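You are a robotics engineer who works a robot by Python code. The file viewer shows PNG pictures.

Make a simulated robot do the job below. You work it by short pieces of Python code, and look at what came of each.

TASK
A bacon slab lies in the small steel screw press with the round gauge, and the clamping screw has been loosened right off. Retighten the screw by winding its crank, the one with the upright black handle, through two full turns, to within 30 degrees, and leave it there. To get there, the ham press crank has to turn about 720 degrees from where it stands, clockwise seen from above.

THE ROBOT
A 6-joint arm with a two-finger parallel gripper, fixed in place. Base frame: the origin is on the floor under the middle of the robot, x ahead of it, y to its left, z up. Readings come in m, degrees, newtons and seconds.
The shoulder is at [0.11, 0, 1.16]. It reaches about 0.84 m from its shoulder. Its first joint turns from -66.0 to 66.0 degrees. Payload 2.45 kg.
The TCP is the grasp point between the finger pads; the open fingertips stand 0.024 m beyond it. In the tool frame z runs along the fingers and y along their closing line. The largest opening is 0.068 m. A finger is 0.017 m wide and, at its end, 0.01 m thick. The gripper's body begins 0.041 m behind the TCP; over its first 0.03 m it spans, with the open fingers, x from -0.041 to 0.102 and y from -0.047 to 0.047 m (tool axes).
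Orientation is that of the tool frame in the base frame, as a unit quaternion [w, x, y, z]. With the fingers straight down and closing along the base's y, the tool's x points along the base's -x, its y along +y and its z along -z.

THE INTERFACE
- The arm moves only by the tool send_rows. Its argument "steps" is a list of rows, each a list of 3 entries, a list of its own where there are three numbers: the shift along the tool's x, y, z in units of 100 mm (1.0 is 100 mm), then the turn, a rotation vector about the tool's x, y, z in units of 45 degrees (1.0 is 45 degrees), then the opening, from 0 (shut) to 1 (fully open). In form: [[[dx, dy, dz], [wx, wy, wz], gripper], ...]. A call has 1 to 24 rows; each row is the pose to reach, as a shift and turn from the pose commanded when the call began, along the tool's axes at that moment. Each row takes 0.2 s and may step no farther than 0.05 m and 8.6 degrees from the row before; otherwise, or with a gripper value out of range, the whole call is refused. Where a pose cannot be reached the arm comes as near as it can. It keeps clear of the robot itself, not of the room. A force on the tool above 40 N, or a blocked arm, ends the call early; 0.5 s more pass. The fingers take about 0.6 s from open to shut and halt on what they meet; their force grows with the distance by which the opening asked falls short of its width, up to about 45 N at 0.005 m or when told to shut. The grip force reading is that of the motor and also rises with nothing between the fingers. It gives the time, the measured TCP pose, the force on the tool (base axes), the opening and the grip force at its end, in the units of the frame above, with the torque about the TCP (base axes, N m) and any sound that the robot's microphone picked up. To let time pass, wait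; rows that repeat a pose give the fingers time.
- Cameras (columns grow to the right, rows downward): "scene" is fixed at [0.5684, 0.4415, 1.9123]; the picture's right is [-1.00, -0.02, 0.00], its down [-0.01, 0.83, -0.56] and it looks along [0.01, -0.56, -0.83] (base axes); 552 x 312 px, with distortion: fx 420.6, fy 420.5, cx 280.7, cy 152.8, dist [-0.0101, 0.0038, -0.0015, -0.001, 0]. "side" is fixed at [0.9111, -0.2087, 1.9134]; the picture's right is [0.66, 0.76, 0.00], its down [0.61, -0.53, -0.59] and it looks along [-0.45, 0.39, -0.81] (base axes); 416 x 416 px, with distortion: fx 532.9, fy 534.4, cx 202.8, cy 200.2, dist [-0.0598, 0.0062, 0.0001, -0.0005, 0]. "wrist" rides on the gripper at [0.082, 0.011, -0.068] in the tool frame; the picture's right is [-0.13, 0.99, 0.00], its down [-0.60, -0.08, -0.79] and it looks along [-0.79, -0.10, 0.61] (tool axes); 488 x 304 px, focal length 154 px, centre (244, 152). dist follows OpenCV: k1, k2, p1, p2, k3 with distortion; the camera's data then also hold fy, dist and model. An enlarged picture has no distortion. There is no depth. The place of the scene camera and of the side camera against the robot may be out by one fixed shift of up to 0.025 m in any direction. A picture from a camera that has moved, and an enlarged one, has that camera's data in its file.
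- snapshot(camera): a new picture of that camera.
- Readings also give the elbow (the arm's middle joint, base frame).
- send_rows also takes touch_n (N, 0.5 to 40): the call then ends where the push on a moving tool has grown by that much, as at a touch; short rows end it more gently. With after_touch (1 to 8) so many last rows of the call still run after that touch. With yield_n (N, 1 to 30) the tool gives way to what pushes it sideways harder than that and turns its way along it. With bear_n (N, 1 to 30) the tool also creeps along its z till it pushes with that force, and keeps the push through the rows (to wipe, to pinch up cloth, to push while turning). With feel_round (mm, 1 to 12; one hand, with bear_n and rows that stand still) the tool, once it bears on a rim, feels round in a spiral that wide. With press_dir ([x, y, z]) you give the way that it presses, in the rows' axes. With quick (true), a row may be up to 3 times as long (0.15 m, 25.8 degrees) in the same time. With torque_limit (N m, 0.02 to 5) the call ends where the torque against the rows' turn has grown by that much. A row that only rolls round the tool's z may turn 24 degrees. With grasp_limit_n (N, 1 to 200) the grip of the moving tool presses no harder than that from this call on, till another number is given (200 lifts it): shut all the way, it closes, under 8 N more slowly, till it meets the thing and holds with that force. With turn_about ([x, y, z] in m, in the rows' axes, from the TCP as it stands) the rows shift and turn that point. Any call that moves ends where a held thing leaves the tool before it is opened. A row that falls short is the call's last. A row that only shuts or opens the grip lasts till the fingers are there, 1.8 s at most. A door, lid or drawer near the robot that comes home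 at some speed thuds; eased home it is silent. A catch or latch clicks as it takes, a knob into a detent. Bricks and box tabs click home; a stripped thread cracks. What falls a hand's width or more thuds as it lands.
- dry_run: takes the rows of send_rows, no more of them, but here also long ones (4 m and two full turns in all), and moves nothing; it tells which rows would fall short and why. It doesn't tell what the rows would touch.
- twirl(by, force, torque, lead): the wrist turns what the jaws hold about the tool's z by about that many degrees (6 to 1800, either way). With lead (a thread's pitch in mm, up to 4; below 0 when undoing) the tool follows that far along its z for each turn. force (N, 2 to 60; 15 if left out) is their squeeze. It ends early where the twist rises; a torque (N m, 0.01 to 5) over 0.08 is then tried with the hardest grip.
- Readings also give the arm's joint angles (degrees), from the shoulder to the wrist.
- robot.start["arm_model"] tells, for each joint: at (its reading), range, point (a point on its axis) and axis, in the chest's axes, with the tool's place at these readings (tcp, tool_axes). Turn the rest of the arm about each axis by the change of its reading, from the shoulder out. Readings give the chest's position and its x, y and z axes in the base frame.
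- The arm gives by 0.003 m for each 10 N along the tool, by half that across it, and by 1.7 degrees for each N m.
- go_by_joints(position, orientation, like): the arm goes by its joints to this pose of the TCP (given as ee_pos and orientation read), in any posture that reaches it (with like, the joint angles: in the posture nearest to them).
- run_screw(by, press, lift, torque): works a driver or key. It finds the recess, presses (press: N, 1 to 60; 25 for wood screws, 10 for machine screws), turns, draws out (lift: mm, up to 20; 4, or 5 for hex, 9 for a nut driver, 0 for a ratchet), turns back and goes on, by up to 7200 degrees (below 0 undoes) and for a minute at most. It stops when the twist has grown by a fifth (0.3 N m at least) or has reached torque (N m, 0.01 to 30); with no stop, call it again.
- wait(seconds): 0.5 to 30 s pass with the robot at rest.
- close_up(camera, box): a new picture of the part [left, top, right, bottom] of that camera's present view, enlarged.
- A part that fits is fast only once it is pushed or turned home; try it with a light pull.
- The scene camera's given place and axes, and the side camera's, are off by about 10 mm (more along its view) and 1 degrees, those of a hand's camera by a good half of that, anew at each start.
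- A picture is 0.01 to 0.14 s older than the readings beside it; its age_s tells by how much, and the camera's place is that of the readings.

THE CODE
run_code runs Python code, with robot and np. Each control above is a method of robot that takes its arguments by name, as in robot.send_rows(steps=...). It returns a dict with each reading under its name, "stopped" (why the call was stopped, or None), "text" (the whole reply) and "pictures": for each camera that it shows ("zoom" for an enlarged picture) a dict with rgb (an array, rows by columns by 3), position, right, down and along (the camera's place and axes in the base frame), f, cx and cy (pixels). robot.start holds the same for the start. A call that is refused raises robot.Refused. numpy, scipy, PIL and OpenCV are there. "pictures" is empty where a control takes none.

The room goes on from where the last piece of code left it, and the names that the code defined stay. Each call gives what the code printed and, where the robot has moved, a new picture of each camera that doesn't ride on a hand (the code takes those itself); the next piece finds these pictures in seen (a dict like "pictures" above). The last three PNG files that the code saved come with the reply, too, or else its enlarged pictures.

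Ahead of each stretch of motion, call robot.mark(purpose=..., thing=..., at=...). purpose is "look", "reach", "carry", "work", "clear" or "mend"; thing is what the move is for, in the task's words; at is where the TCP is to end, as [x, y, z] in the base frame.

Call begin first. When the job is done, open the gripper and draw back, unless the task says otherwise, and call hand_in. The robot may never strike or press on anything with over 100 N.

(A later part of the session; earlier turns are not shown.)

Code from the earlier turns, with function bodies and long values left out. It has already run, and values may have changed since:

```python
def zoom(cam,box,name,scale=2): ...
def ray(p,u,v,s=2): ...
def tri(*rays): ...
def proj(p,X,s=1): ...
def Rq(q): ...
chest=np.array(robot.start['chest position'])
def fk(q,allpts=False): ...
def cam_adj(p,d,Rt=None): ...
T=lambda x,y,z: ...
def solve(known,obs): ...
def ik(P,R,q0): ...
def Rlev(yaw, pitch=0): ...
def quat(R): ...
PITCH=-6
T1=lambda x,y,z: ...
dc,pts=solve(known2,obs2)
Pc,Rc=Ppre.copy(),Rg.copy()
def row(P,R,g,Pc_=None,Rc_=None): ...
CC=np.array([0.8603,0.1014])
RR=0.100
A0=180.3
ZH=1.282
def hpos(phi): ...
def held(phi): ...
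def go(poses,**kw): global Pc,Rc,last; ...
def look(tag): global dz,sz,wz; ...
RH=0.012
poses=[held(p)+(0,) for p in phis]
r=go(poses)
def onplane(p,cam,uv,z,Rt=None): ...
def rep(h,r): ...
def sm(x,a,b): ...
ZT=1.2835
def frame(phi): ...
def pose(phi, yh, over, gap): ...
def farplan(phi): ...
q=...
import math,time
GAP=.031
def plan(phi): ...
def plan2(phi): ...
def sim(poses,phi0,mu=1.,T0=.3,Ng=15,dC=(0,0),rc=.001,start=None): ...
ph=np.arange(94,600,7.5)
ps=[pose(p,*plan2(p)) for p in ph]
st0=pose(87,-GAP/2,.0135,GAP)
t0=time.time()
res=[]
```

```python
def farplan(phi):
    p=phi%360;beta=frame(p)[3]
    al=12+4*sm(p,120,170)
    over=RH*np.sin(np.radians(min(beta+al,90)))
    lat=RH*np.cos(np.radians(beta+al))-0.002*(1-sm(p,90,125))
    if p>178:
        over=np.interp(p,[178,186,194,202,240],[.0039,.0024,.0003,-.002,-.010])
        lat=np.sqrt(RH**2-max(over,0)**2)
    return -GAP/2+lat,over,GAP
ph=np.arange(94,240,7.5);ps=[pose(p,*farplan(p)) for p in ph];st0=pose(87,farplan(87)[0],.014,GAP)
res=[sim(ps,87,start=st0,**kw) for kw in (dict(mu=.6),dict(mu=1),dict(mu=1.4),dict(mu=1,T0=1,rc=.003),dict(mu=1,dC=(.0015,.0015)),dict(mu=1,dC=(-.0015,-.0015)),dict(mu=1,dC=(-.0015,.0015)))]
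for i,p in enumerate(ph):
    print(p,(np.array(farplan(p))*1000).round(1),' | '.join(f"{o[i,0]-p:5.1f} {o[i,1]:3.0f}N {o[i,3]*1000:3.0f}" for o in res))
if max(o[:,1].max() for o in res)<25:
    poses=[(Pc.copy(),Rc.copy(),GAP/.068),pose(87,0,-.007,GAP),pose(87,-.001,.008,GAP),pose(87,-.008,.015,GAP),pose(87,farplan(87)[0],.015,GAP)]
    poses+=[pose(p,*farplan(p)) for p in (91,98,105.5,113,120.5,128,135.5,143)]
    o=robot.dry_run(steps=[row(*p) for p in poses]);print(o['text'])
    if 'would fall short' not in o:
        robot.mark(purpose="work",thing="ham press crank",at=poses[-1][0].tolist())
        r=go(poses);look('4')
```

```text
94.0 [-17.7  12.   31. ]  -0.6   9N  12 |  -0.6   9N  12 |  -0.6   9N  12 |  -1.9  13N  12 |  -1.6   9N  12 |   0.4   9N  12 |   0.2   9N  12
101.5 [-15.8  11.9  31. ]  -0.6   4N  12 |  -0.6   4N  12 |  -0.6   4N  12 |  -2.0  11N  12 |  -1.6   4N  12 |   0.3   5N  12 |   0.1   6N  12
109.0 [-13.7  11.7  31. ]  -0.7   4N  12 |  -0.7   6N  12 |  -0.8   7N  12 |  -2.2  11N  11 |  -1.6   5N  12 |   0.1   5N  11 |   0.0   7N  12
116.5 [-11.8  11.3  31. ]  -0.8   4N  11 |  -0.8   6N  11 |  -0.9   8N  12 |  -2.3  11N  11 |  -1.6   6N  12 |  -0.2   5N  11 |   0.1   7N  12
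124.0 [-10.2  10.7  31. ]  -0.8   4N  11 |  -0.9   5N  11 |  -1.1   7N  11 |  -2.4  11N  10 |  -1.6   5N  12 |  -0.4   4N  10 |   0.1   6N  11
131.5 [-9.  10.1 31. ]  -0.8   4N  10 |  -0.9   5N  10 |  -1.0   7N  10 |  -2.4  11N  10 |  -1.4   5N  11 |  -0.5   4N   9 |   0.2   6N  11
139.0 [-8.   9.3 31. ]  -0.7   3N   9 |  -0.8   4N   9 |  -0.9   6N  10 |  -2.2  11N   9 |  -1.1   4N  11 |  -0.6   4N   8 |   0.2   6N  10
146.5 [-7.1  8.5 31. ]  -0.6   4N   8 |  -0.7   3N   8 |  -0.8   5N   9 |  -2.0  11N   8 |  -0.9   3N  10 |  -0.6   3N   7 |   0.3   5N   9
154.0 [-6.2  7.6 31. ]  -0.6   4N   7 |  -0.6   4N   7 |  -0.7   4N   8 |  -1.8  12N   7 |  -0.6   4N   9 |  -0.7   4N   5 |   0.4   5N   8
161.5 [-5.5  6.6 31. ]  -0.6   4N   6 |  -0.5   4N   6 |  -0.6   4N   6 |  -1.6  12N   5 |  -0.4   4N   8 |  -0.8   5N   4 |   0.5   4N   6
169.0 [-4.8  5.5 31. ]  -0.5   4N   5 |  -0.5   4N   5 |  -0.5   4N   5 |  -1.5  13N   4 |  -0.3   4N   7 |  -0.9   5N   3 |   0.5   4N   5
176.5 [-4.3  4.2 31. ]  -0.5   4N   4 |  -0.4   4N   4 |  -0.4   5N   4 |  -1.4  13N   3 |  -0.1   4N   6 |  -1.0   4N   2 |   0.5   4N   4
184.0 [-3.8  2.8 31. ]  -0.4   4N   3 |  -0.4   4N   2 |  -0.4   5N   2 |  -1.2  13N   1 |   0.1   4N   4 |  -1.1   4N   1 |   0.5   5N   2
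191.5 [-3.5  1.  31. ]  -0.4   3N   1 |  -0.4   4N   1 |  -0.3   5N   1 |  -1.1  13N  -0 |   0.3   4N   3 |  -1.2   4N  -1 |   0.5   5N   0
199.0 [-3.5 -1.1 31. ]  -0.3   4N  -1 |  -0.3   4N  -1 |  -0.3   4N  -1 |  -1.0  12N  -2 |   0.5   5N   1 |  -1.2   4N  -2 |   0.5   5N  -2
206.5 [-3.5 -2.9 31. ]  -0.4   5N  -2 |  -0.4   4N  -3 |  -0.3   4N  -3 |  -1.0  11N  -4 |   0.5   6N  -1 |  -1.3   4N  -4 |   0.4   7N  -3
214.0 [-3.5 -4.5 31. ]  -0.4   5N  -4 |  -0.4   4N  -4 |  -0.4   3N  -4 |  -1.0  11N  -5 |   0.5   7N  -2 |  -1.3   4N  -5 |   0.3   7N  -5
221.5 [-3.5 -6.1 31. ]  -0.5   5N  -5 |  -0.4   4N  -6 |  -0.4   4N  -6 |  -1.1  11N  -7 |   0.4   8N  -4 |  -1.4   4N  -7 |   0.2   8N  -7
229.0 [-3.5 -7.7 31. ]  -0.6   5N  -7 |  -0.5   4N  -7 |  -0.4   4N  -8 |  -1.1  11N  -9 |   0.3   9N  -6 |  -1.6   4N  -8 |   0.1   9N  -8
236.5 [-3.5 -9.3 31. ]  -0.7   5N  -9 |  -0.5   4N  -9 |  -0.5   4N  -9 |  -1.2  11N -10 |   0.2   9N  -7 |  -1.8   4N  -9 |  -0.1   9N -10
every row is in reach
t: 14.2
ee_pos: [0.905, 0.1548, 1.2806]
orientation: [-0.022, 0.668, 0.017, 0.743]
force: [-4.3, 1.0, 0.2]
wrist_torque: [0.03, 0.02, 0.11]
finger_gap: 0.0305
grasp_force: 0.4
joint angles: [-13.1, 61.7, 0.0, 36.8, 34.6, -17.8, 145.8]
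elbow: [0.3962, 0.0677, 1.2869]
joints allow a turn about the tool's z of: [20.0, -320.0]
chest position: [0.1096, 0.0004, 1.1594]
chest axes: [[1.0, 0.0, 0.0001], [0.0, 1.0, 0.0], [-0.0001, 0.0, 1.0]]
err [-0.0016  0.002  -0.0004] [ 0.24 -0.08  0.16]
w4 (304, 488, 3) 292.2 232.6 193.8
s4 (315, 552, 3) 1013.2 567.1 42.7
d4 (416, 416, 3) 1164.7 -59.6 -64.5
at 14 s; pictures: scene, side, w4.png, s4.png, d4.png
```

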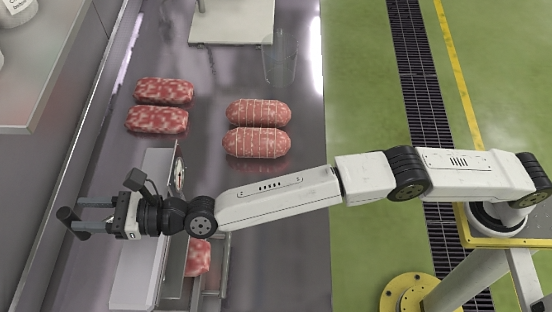

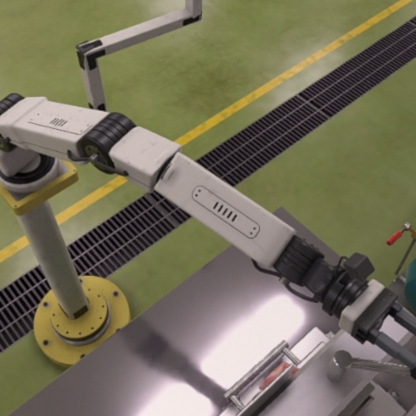

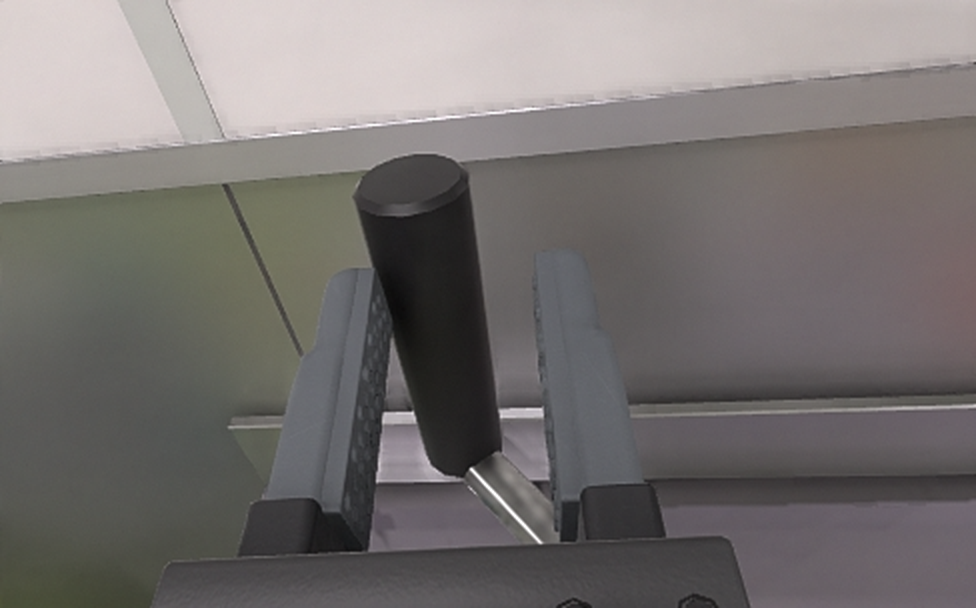

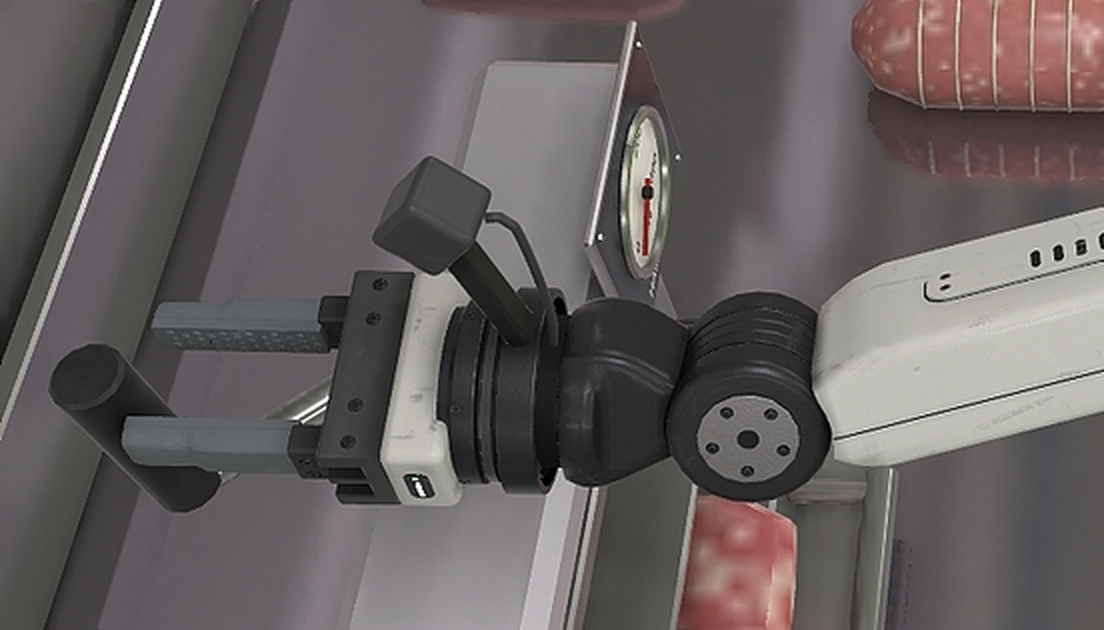

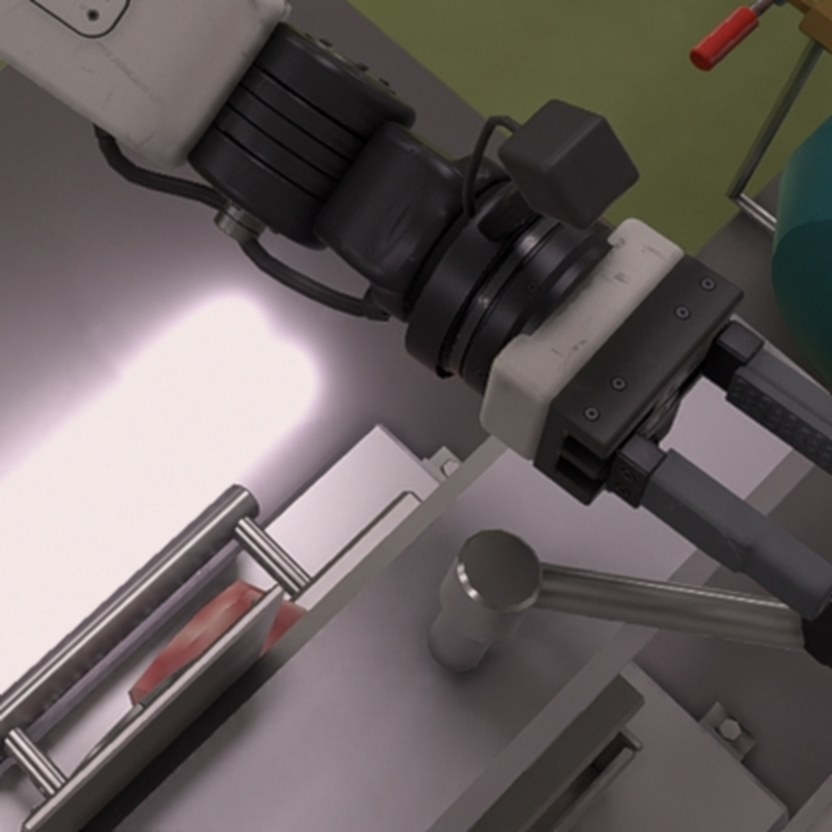

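```python
rep(onplane(wz,'wrist',(411,182),1.3038,Rq(r['orientation'])),r)
rep(onplane(sz,'scene',(87,377),1.3038),r)
print(farplan(143))
s5=zoom("scene",[45,190,115,240],"s5")
P=np.array(r['ee_pos']);R=Rq(r['orientation'])
for y in(-1,1):
    X=P+R@[.0085,y*.0153,.024];print(X,proj(cam_adj(s5,dc['scene']),X,2))
print(fk(r['joint angles'])[0],Pc)
```

```text
[0.9333 0.1627 1.3038] r 0.0953 phi 140.3 in tool [-0.0017 -0.0063  0.0286]
[0.9378 0.1653 1.3038] r 0.1004 phi 140.8 in tool [-0.0022 -0.0086  0.0333]
(np.float64(-0.00747722419821306), np.float64(0.008923848297358148), 0.031)
s5 (315, 552, 3) 2627.9 1531.6 -233.4
[0.92708113 0.17130436 1.29166209] [457.27392618 376.27267648]
[0.92877811 0.14075171 1.29153559] [516.63197129 158.92828136]
[0.90514007 0.15413358 1.2810529 ] [0.9065952  0.15275874 1.28099132]
at 14 s; pictures: s5.png
```

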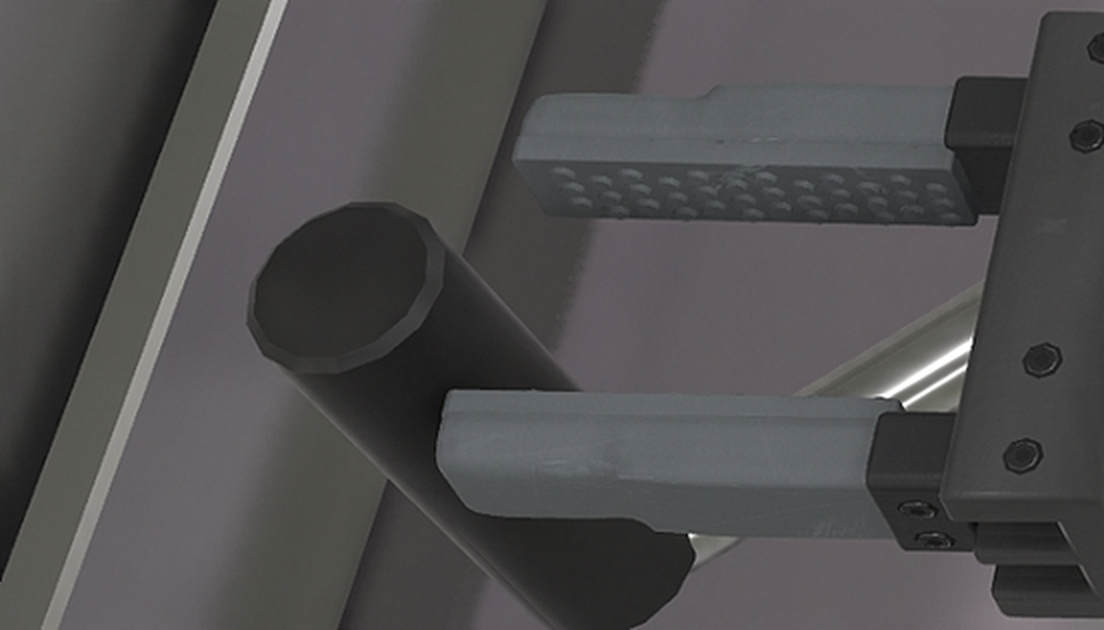

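```python
def farpart(b,first):
    ps=[pose(b+p,*farplan(p)) for p in first]
    ps+=[pose(b+234.5,0,-.018,GAP),pose(b+234.5,0,-.029,GAP),pose(b+234.5,0,-.029,0)]
    return ps
poses=farpart(0,(148,154,160,166,172,178,184,190,196,203,210,217,224,231,236))
o=robot.dry_run(steps=[row(*p) for p in poses]);print(o['text'])
if 'would fall short' not in o:
    robot.mark(purpose="work",thing="ham press crank",at=poses[-1][0].tolist())
    r=go(poses,grasp_limit_n=16);look('5')
```

```text
every row is in reach
t: 18.9
ee_pos: [0.9236, 0.0203, 1.2812]
orientation: [0.042, 0.669, -0.038, 0.741]
force: [0.3, 2.7, 0.9]
wrist_torque: [-0.01, -0.03, -0.07]
finger_gap: 0.0238
grasp_force: 13.4
joint angles: [-3.6, 62.9, 0.0, 34.6, 37.2, -16.8, 142.9]
elbow: [0.4052, 0.0217, 1.2774]
joints allow a turn about the tool's z of: [30.0, -310.0]
chest position: [0.1098, 0.0005, 1.1594]
chest axes: [[1.0, 0.0, 0.0], [0.0, 1.0, -0.0001], [0.0, 0.0001, 1.0]]
err [0.0006 0.0005 0.0002] [0.02 0.15 0.1 ]
w5 (304, 488, 3) 292.2 232.6 193.8
s5 (315, 552, 3) 1013.2 567.1 42.7
d5 (416, 416, 3) 1164.7 -59.6 -64.5
at 19 s; pictures: scene, side, w5.png, s5.png, d5.png
```

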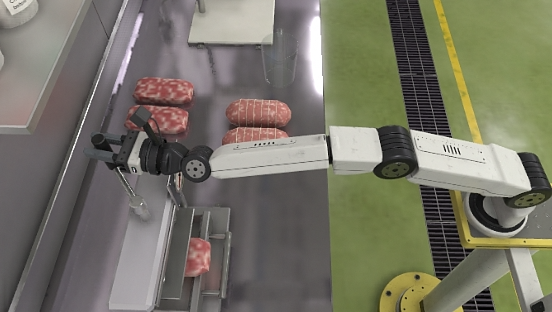

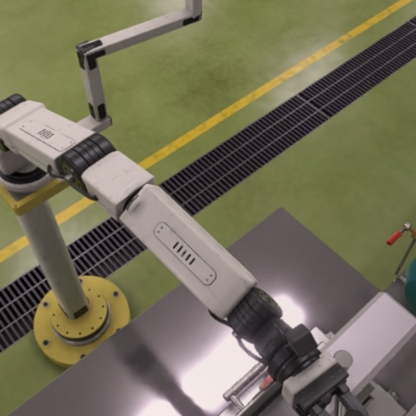

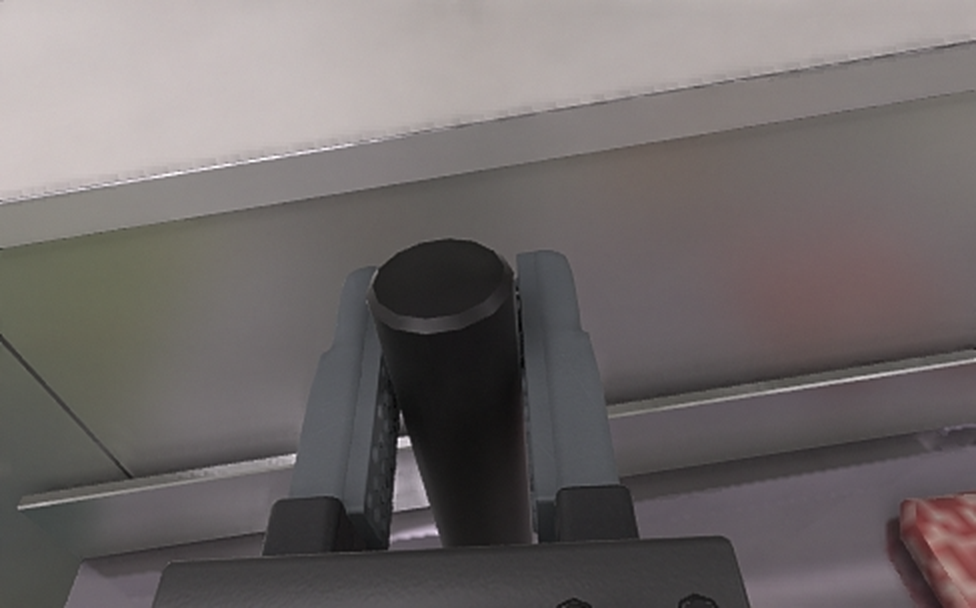

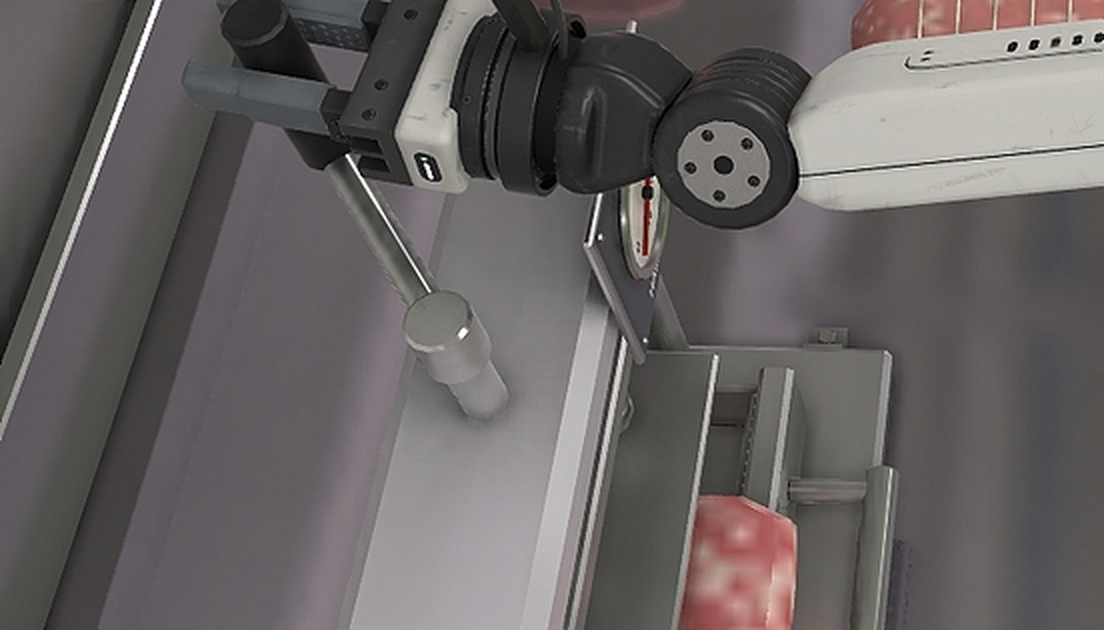

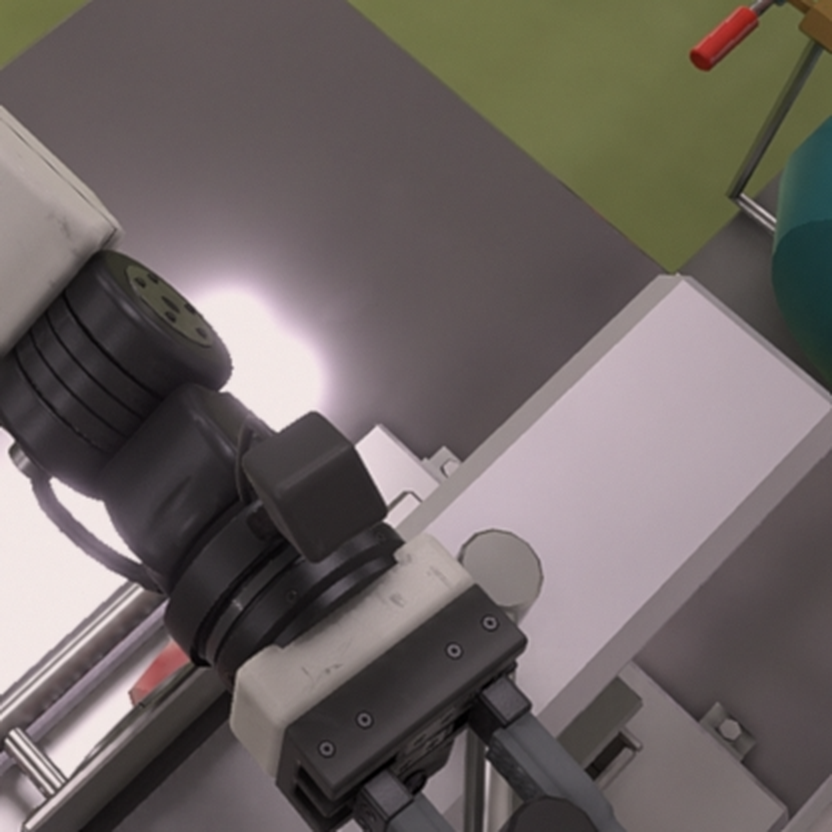

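```python
rep(onplane(sz,'scene',(253,20),1.3038),r)
def heldplan(p,b1=0,b2=0,p0=262,p1=345,k=1.0):
    # p runs 234.5 .. 445
    o1=-.029+k*RH*np.radians(p1-p0)
    over=np.interp(p,[234.5,p0,p1,365,420,450],[-.029,-.029,o1,o1,o1-.001,o1-.001-RH*np.radians(30)*.8])
    yh=np.interp(p,[234.5,262,290,330,360],[0,b1,b1,b2,0])
    return yh,over,0
ph=np.arange(241,442,7.5);st0=pose(234.5,0,-.029,0)
cases=[dict(mu=m,dC=d,T0=.34,Ng=14) for m in (.6,1.1) for d in ((0,0),(.001,.001),(-.001,-.001),(0,.0007),(.001,-.001))]
for b1,b2,k in ((0,0,1),(.0005,0,1),(.0005,-.001,1.05),(.0005,-.002,1.05),(.001,-.002,1.05),(.001,-.003,1.05)):
    ps=[pose(p,*heldplan(p,b1,b2,k=k)) for p in ph]
    out=[]
    for kw in cases:
        d=kw['dC'];o=sim(ps,234.5+np.degrees(d[1]/.058),start=st0,**kw);i=o[:,1].argmax();out.append(f"{o[i,1]:3.0f}@{ph[i]:.0f}")
    print(b1,b2,k,' '.join(out))
```

```text
[0.9226 0.0227 1.3038] r 0.1004 phi 231.9 in tool [ 0.0009 -0.0023 -0.0012]
0 0 1  12@338  10@241  23@324  10@241  20@324  13@361  44@316  23@316  11@241  20@316
0.0005 0 1  15@331  10@241  25@324  10@241  23@324  15@316  11@368  25@316  12@361  23@316
0.0005 -0.001 1.05  11@316  10@241  21@316  10@241  19@316  13@354  11@308  22@316  11@361  20@316
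0.0005 -0.002 1.05  10@346  10@241  19@308  10@241  19@241  13@354  13@308  20@316  11@361  19@241
0.001 -0.002 1.05  13@301  10@241  22@308  10@241  20@308  15@354  11@361  22@308  13@361  20@308
0.001 -0.003 1.05  12@301  10@241  21@301  10@241  19@301  15@354  11@361  21@301  13@361  19@301
at 19 s; pictures: none, as the robot has not moved
```

```python
CCcam=CC.copy();CC=np.array([0.8603,0.1003])
def heldplan(p):
    over=np.interp(p,[233.5,258,262,340,365,420,450],[-.0275,-.030,-.030,-.013,-.012,-.014,-.019])
    yh=np.interp(p,[233.5,262,290,330,360],[0,.0004,.0004,-.0015,0])
    return yh,over,0
print(pose(233.5,*heldplan(233.5))[0]-Pc)
poses=[pose(p,*heldplan(p)) for p in (238,245,252.5,260,267.5,275,282.5,290)]
o=robot.dry_run(steps=[row(*p) for p in poses]);print(o['text'])
if 'would fall short' not in o:
    robot.mark(purpose="work",thing="ham press crank",at=poses[-1][0].tolist())
    r=go(poses)
    wz=zoom("wrist",[170,50,330,210],"w6");sz=zoom("scene",[60,115,260,245],"s6");dz=zoom("side",[200,230,386,416],"d6")
```

```text
[-8.35320092e-05  1.05086493e-04  0.00000000e+00]
every row is in reach
t: 20.9
ee_pos: [0.8279, 0.0054, 1.2812]
orientation: [0.053, 0.666, -0.048, 0.742]
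force: [3.4, -2.9, -0.2]
wrist_torque: [-0.02, -0.01, -0.03]
finger_gap: 0.0235
grasp_force: 18.4
joint angles: [-3.1, 39.3, 0.0, 76.8, 20.1, -34.0, 161.9]
elbow: [0.3331, 0.0147, 1.3869]
joints allow a turn about the tool's z of: [10.0, -330.0]
chest position: [0.1099, 0.0003, 1.1594]
chest axes: [[1.0, 0.0, -0.0001], [0.0, 1.0, 0.0001], [0.0001, -0.0001, 1.0]]
err [ 0.0021 -0.0013  0.0002] [ 0.01 -0.18 -0.66]
w6 (304, 488, 3) 292.2 232.6 193.8
s6 (315, 552, 3) 1014.5 567.5 91.0
d6 (416, 416, 3) 1171.0 6.1 -65.2
at 21 s; pictures: scene, side, w6.png, s6.png, d6.png
```

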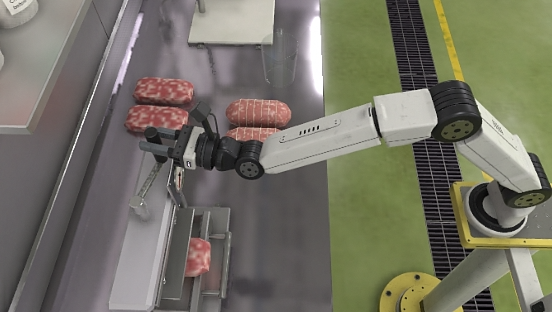

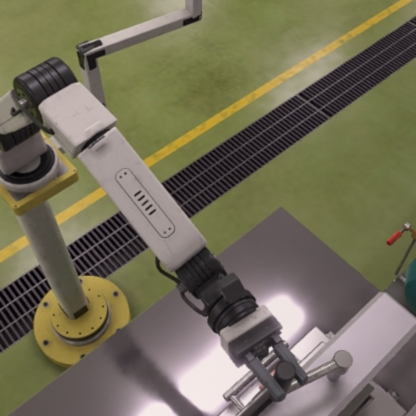

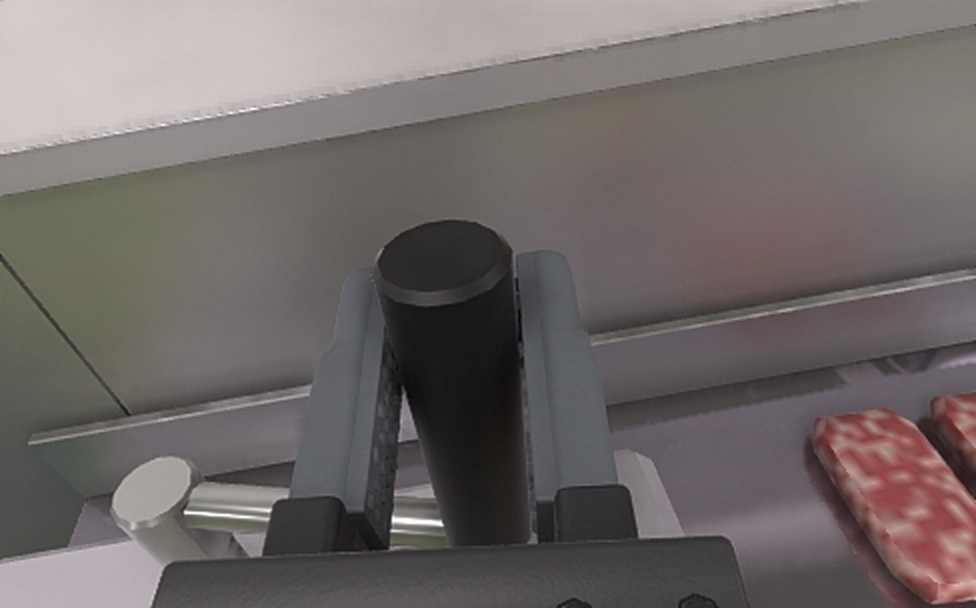

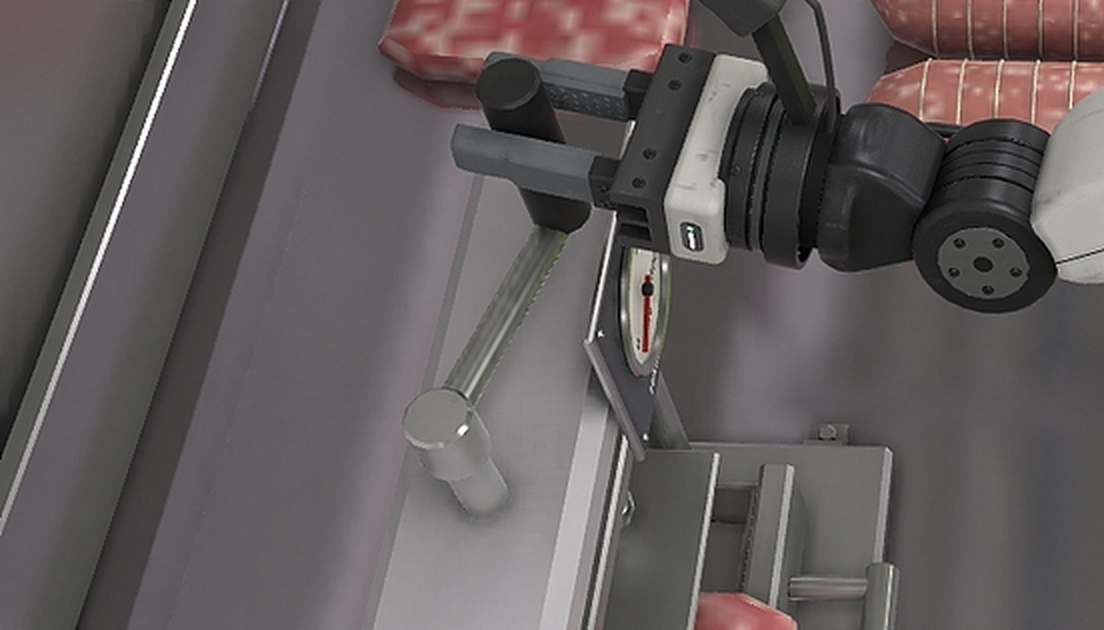

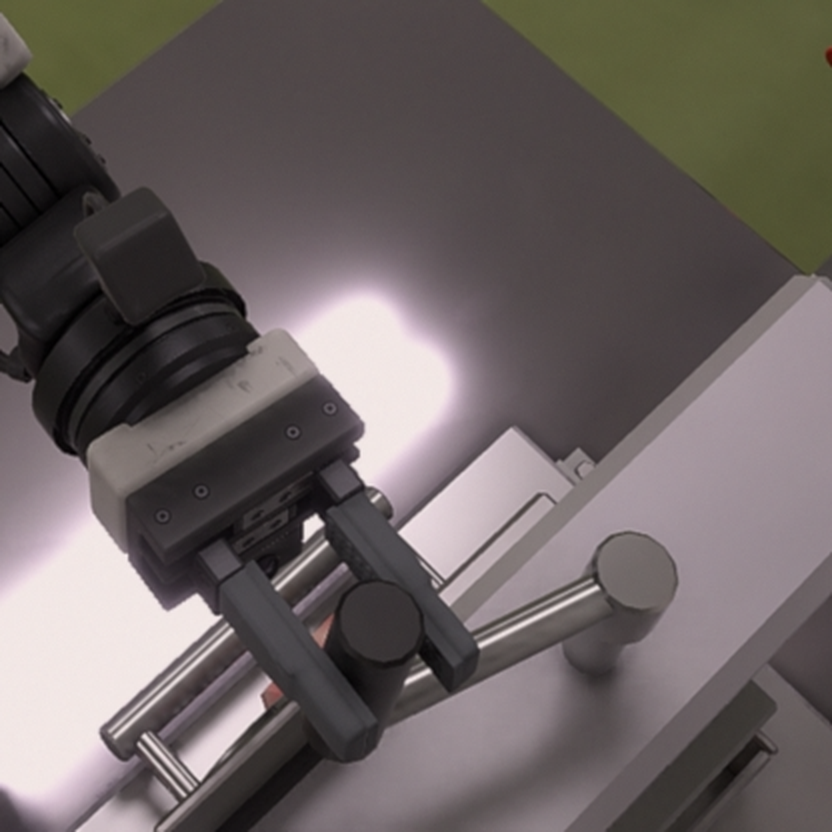

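```python
rep(onplane(sz,'scene',(509,84),1.3038),r);rep(onplane(dz,'side',(379,622),1.3038),r)
poses=[pose(p,*heldplan(p)) for p in [294]+list(np.arange(300.5,444,7.5))]
o=robot.dry_run(steps=[row(*p) for p in poses]);print(o['text'],len(poses))
if 'would fall short' not in o:
    robot.mark(purpose="work",thing="ham press crank",at=poses[-1][0].tolist())
    r=go(poses);look('7')
```

```text
[0.8327 0.0053 1.3038] r 0.0989 phi 286.5 in tool [ 0.0003 -0.0006  0.0048]
[0.8332 0.0054 1.3038] r 0.0987 phi 286.2 in tool [ 0.0002 -0.0008  0.0053]
every row is in reach 21
t: 25.7
ee_pos: [0.8393, 0.1981, 1.281]
orientation: [-0.045, 0.667, 0.04, 0.743]
force: [-3.7, -0.3, -0.3]
wrist_torque: [-0.01, 0.06, -0.05]
finger_gap: 0.0237
grasp_force: 18.4
joint angles: [-17.7, 46.9, 0.0, 63.7, 22.7, -28.8, 158.7]
elbow: [0.3488, 0.0773, 1.3564]
joints allow a turn about the tool's z of: [10.0, -330.0]
chest position: [0.1097, 0.0004, 1.1594]
chest axes: [[1.0, 0.0, 0.0001], [0.0, 1.0, 0.0], [-0.0001, 0.0, 1.0]]
err [-0.0014 -0.0005  0.    ] [ 0.05 -0.17 -0.2 ]
w7 (304, 488, 3) 292.2 232.6 193.8
s7 (315, 552, 3) 1013.2 567.1 42.7
d7 (416, 416, 3) 1164.7 -59.6 -64.5
at 26 s; pictures: scene, side, w7.png, s7.png, d7.png
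```

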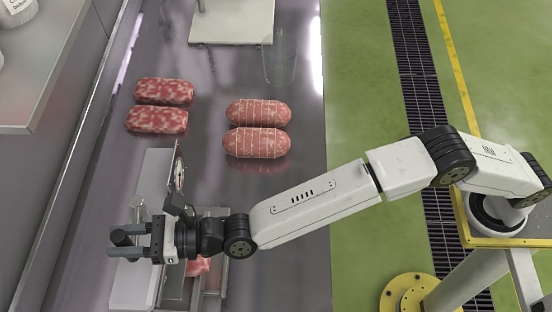

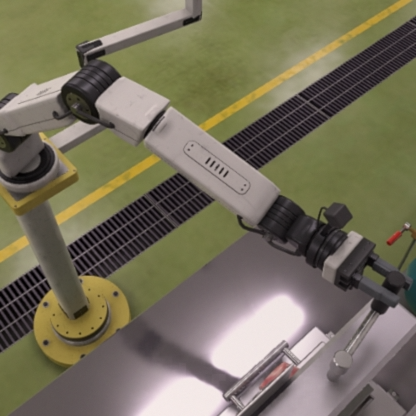

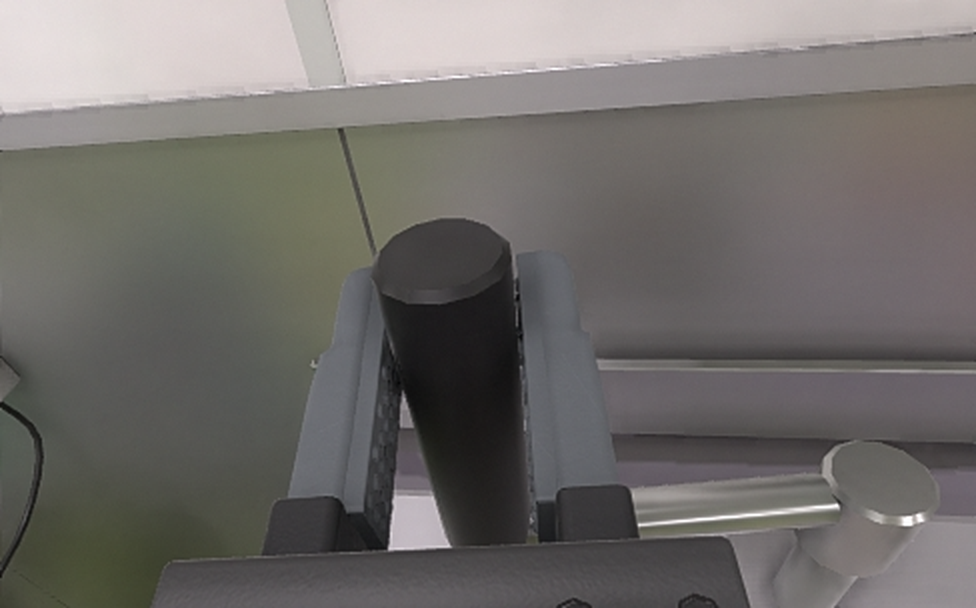

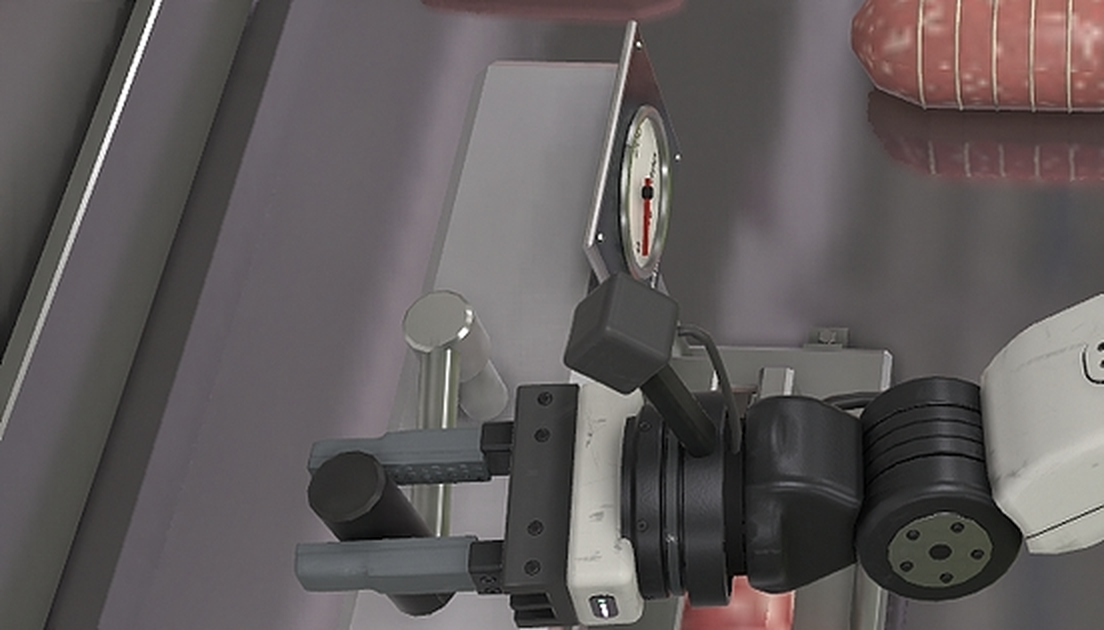

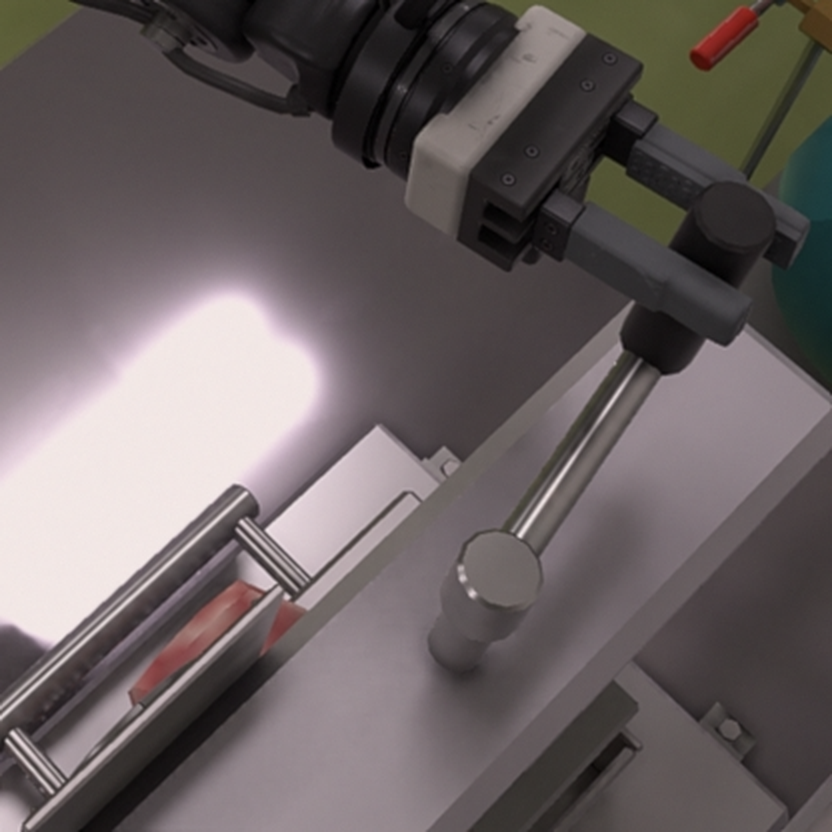

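```python
rep(onplane(sz,'scene',(346,484),1.3038),r)
CCr=CC.copy();CC=CCcam.copy()
def fp(p):
    y,o,g=farplan(p);return max(y,-GAP/2-.003),o,g
poses=[(Pc.copy(),Rc.copy(),GAP/.068),pose(81,-.001,-.007,GAP),pose(81,-.0015,.008,GAP),pose(81,-.008,.015,GAP),pose(81,fp(81)[0],.015,GAP)]
poses+=[pose(p,*fp(p)) for p in (86,94,103,112,121,130,139,147,155,162,169,176,183,191,200,209,218,228,236)]
o=robot.dry_run(steps=[row(*p) for p in poses]);print(o['text'],len(poses))
if 'would fall short' not in o:
    robot.mark(purpose="work",thing="ham press crank",at=farpart(0,())[-1][0].tolist())
    r=go(poses)
    if r['stopped'] is None:
        r=go(farpart(0,()),grasp_limit_n=18)
    wz=zoom("wrist",[170,50,330,210],"w8");sz=zoom("scene",[60,115,260,245],"s8")
CC=CCr.copy()
```

```text
[0.8449 0.1993 1.3038] r 0.1001 phi 81.5 in tool [ 0.0004 -0.0005  0.0058]
every row is in reach 24
t: 32.1
ee_pos: [0.9011, 0.0177, 1.2811]
orientation: [0.042, 0.669, -0.038, 0.741]
force: [1.4, 4.5, -0.1]
wrist_torque: [0.01, 0.0, 0.08]
finger_gap: 0.0315
grasp_force: 2.3
joint angles: [-3.5, 55.3, 0.0, 48.4, 27.4, -22.1, 153.3]
elbow: [0.3881, 0.0206, 1.3168]
joints allow a turn about the tool's z of: [20.0, -320.0]
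chest position: [0.1098, 0.0005, 1.1594]
chest axes: [[1.0, 0.0, 0.0], [0.0, 1.0, -0.0001], [0.0, 0.0001, 1.0]]
err [0.0004 0.0006 0.0001] [0.02 0.15 0.2 ]
t: 33.6
ee_pos: [0.9224, 0.0201, 1.2804]
orientation: [0.043, 0.669, -0.039, 0.741]
force: [-0.9, -1.1, -0.2]
wrist_torque: [0.02, -0.02, 0.01]
finger_gap: 0.024
grasp_force: 18.2
joint angles: [-3.6, 63.0, 0.0, 34.3, 38.3, -16.8, 141.8]
elbow: [0.4066, 0.0185, 1.2782]
joints allow a turn about the tool's z of: [30.0, -310.0]
chest position: [0.1098, 0.0004, 1.1594]
chest axes: [[1.0, 0.0, 0.0], [0.0, 1.0, 0.0], [0.0, 0.0, 1.0]]
err [-0.0006  0.0003 -0.0006] [ 0.03  0.15 -0.06]
w8 (304, 488, 3) 292.2 232.6 193.8
s8 (315, 552, 3) 1014.5 567.5 91.0
at 34 s; pictures: scene, side, w8.png, s8.png
```

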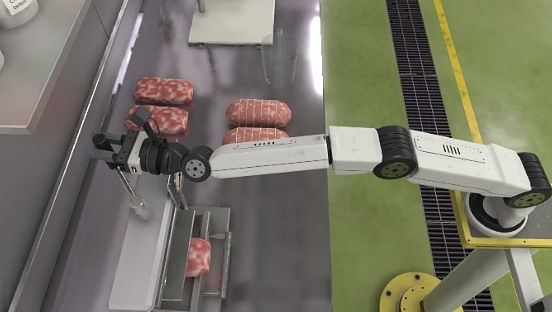

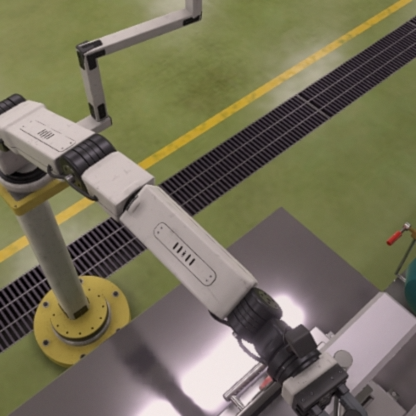

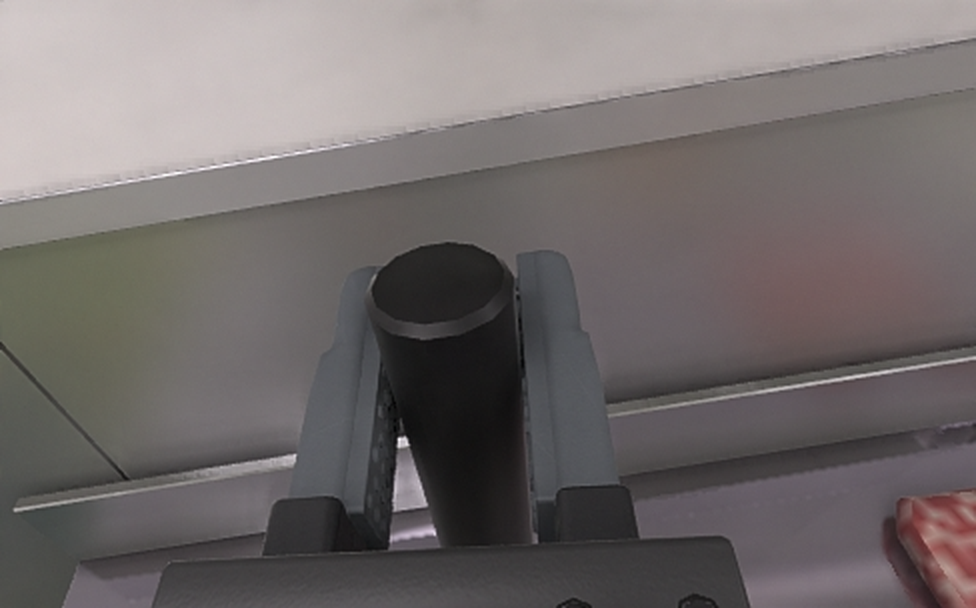

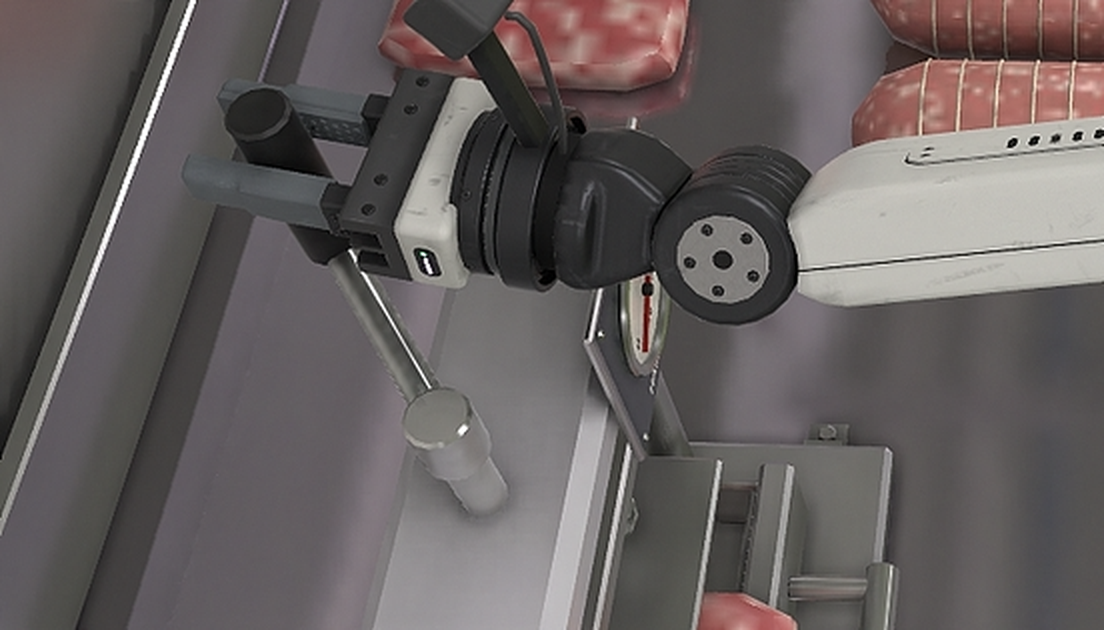

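```python
poses=[pose(p,*heldplan(p)) for p in [238]+list(np.arange(245,351,7.5))+[356.5,361]]
o=robot.dry_run(steps=[row(*p) for p in poses]);print(o['text'],len(poses))
if 'would fall short' not in o:
    robot.mark(purpose="work",thing="ham press crank",at=poses[-1][0].tolist())
    r=go(poses);look('9')
```

```text
every row is in reach 18
t: 37.8
ee_pos: [0.7472, 0.0967, 1.2811]
orientation: [0.001, 0.67, -0.001, 0.742]
force: [-3.5, -6.9, 0.7]
wrist_torque: [-0.05, 0.01, -0.31]
finger_gap: 0.024
grasp_force: 18.9
joint angles: [-12.1, 27.0, 0.0, 96.7, 18.6, -41.1, 164.5]
elbow: [0.2774, 0.0376, 1.4291]
joints allow a turn about the tool's z of: [0.0, -330.0]
chest position: [0.1097, 0.0002, 1.1594]
chest axes: [[1.0, 0.0, 0.0001], [0.0, 1.0, 0.0002], [-0.0001, -0.0002, 1.0]]
err [-0.0005 -0.0046  0.0001] [ 0.01  0.16 -1.  ]
w9 (304, 488, 3) 292.2 232.6 193.8
s9 (315, 552, 3) 1013.2 567.1 42.7
d9 (416, 416, 3) 1164.7 -59.6 -64.5
at 38 s; pictures: scene, side, w9.png, s9.png, d9.png
```

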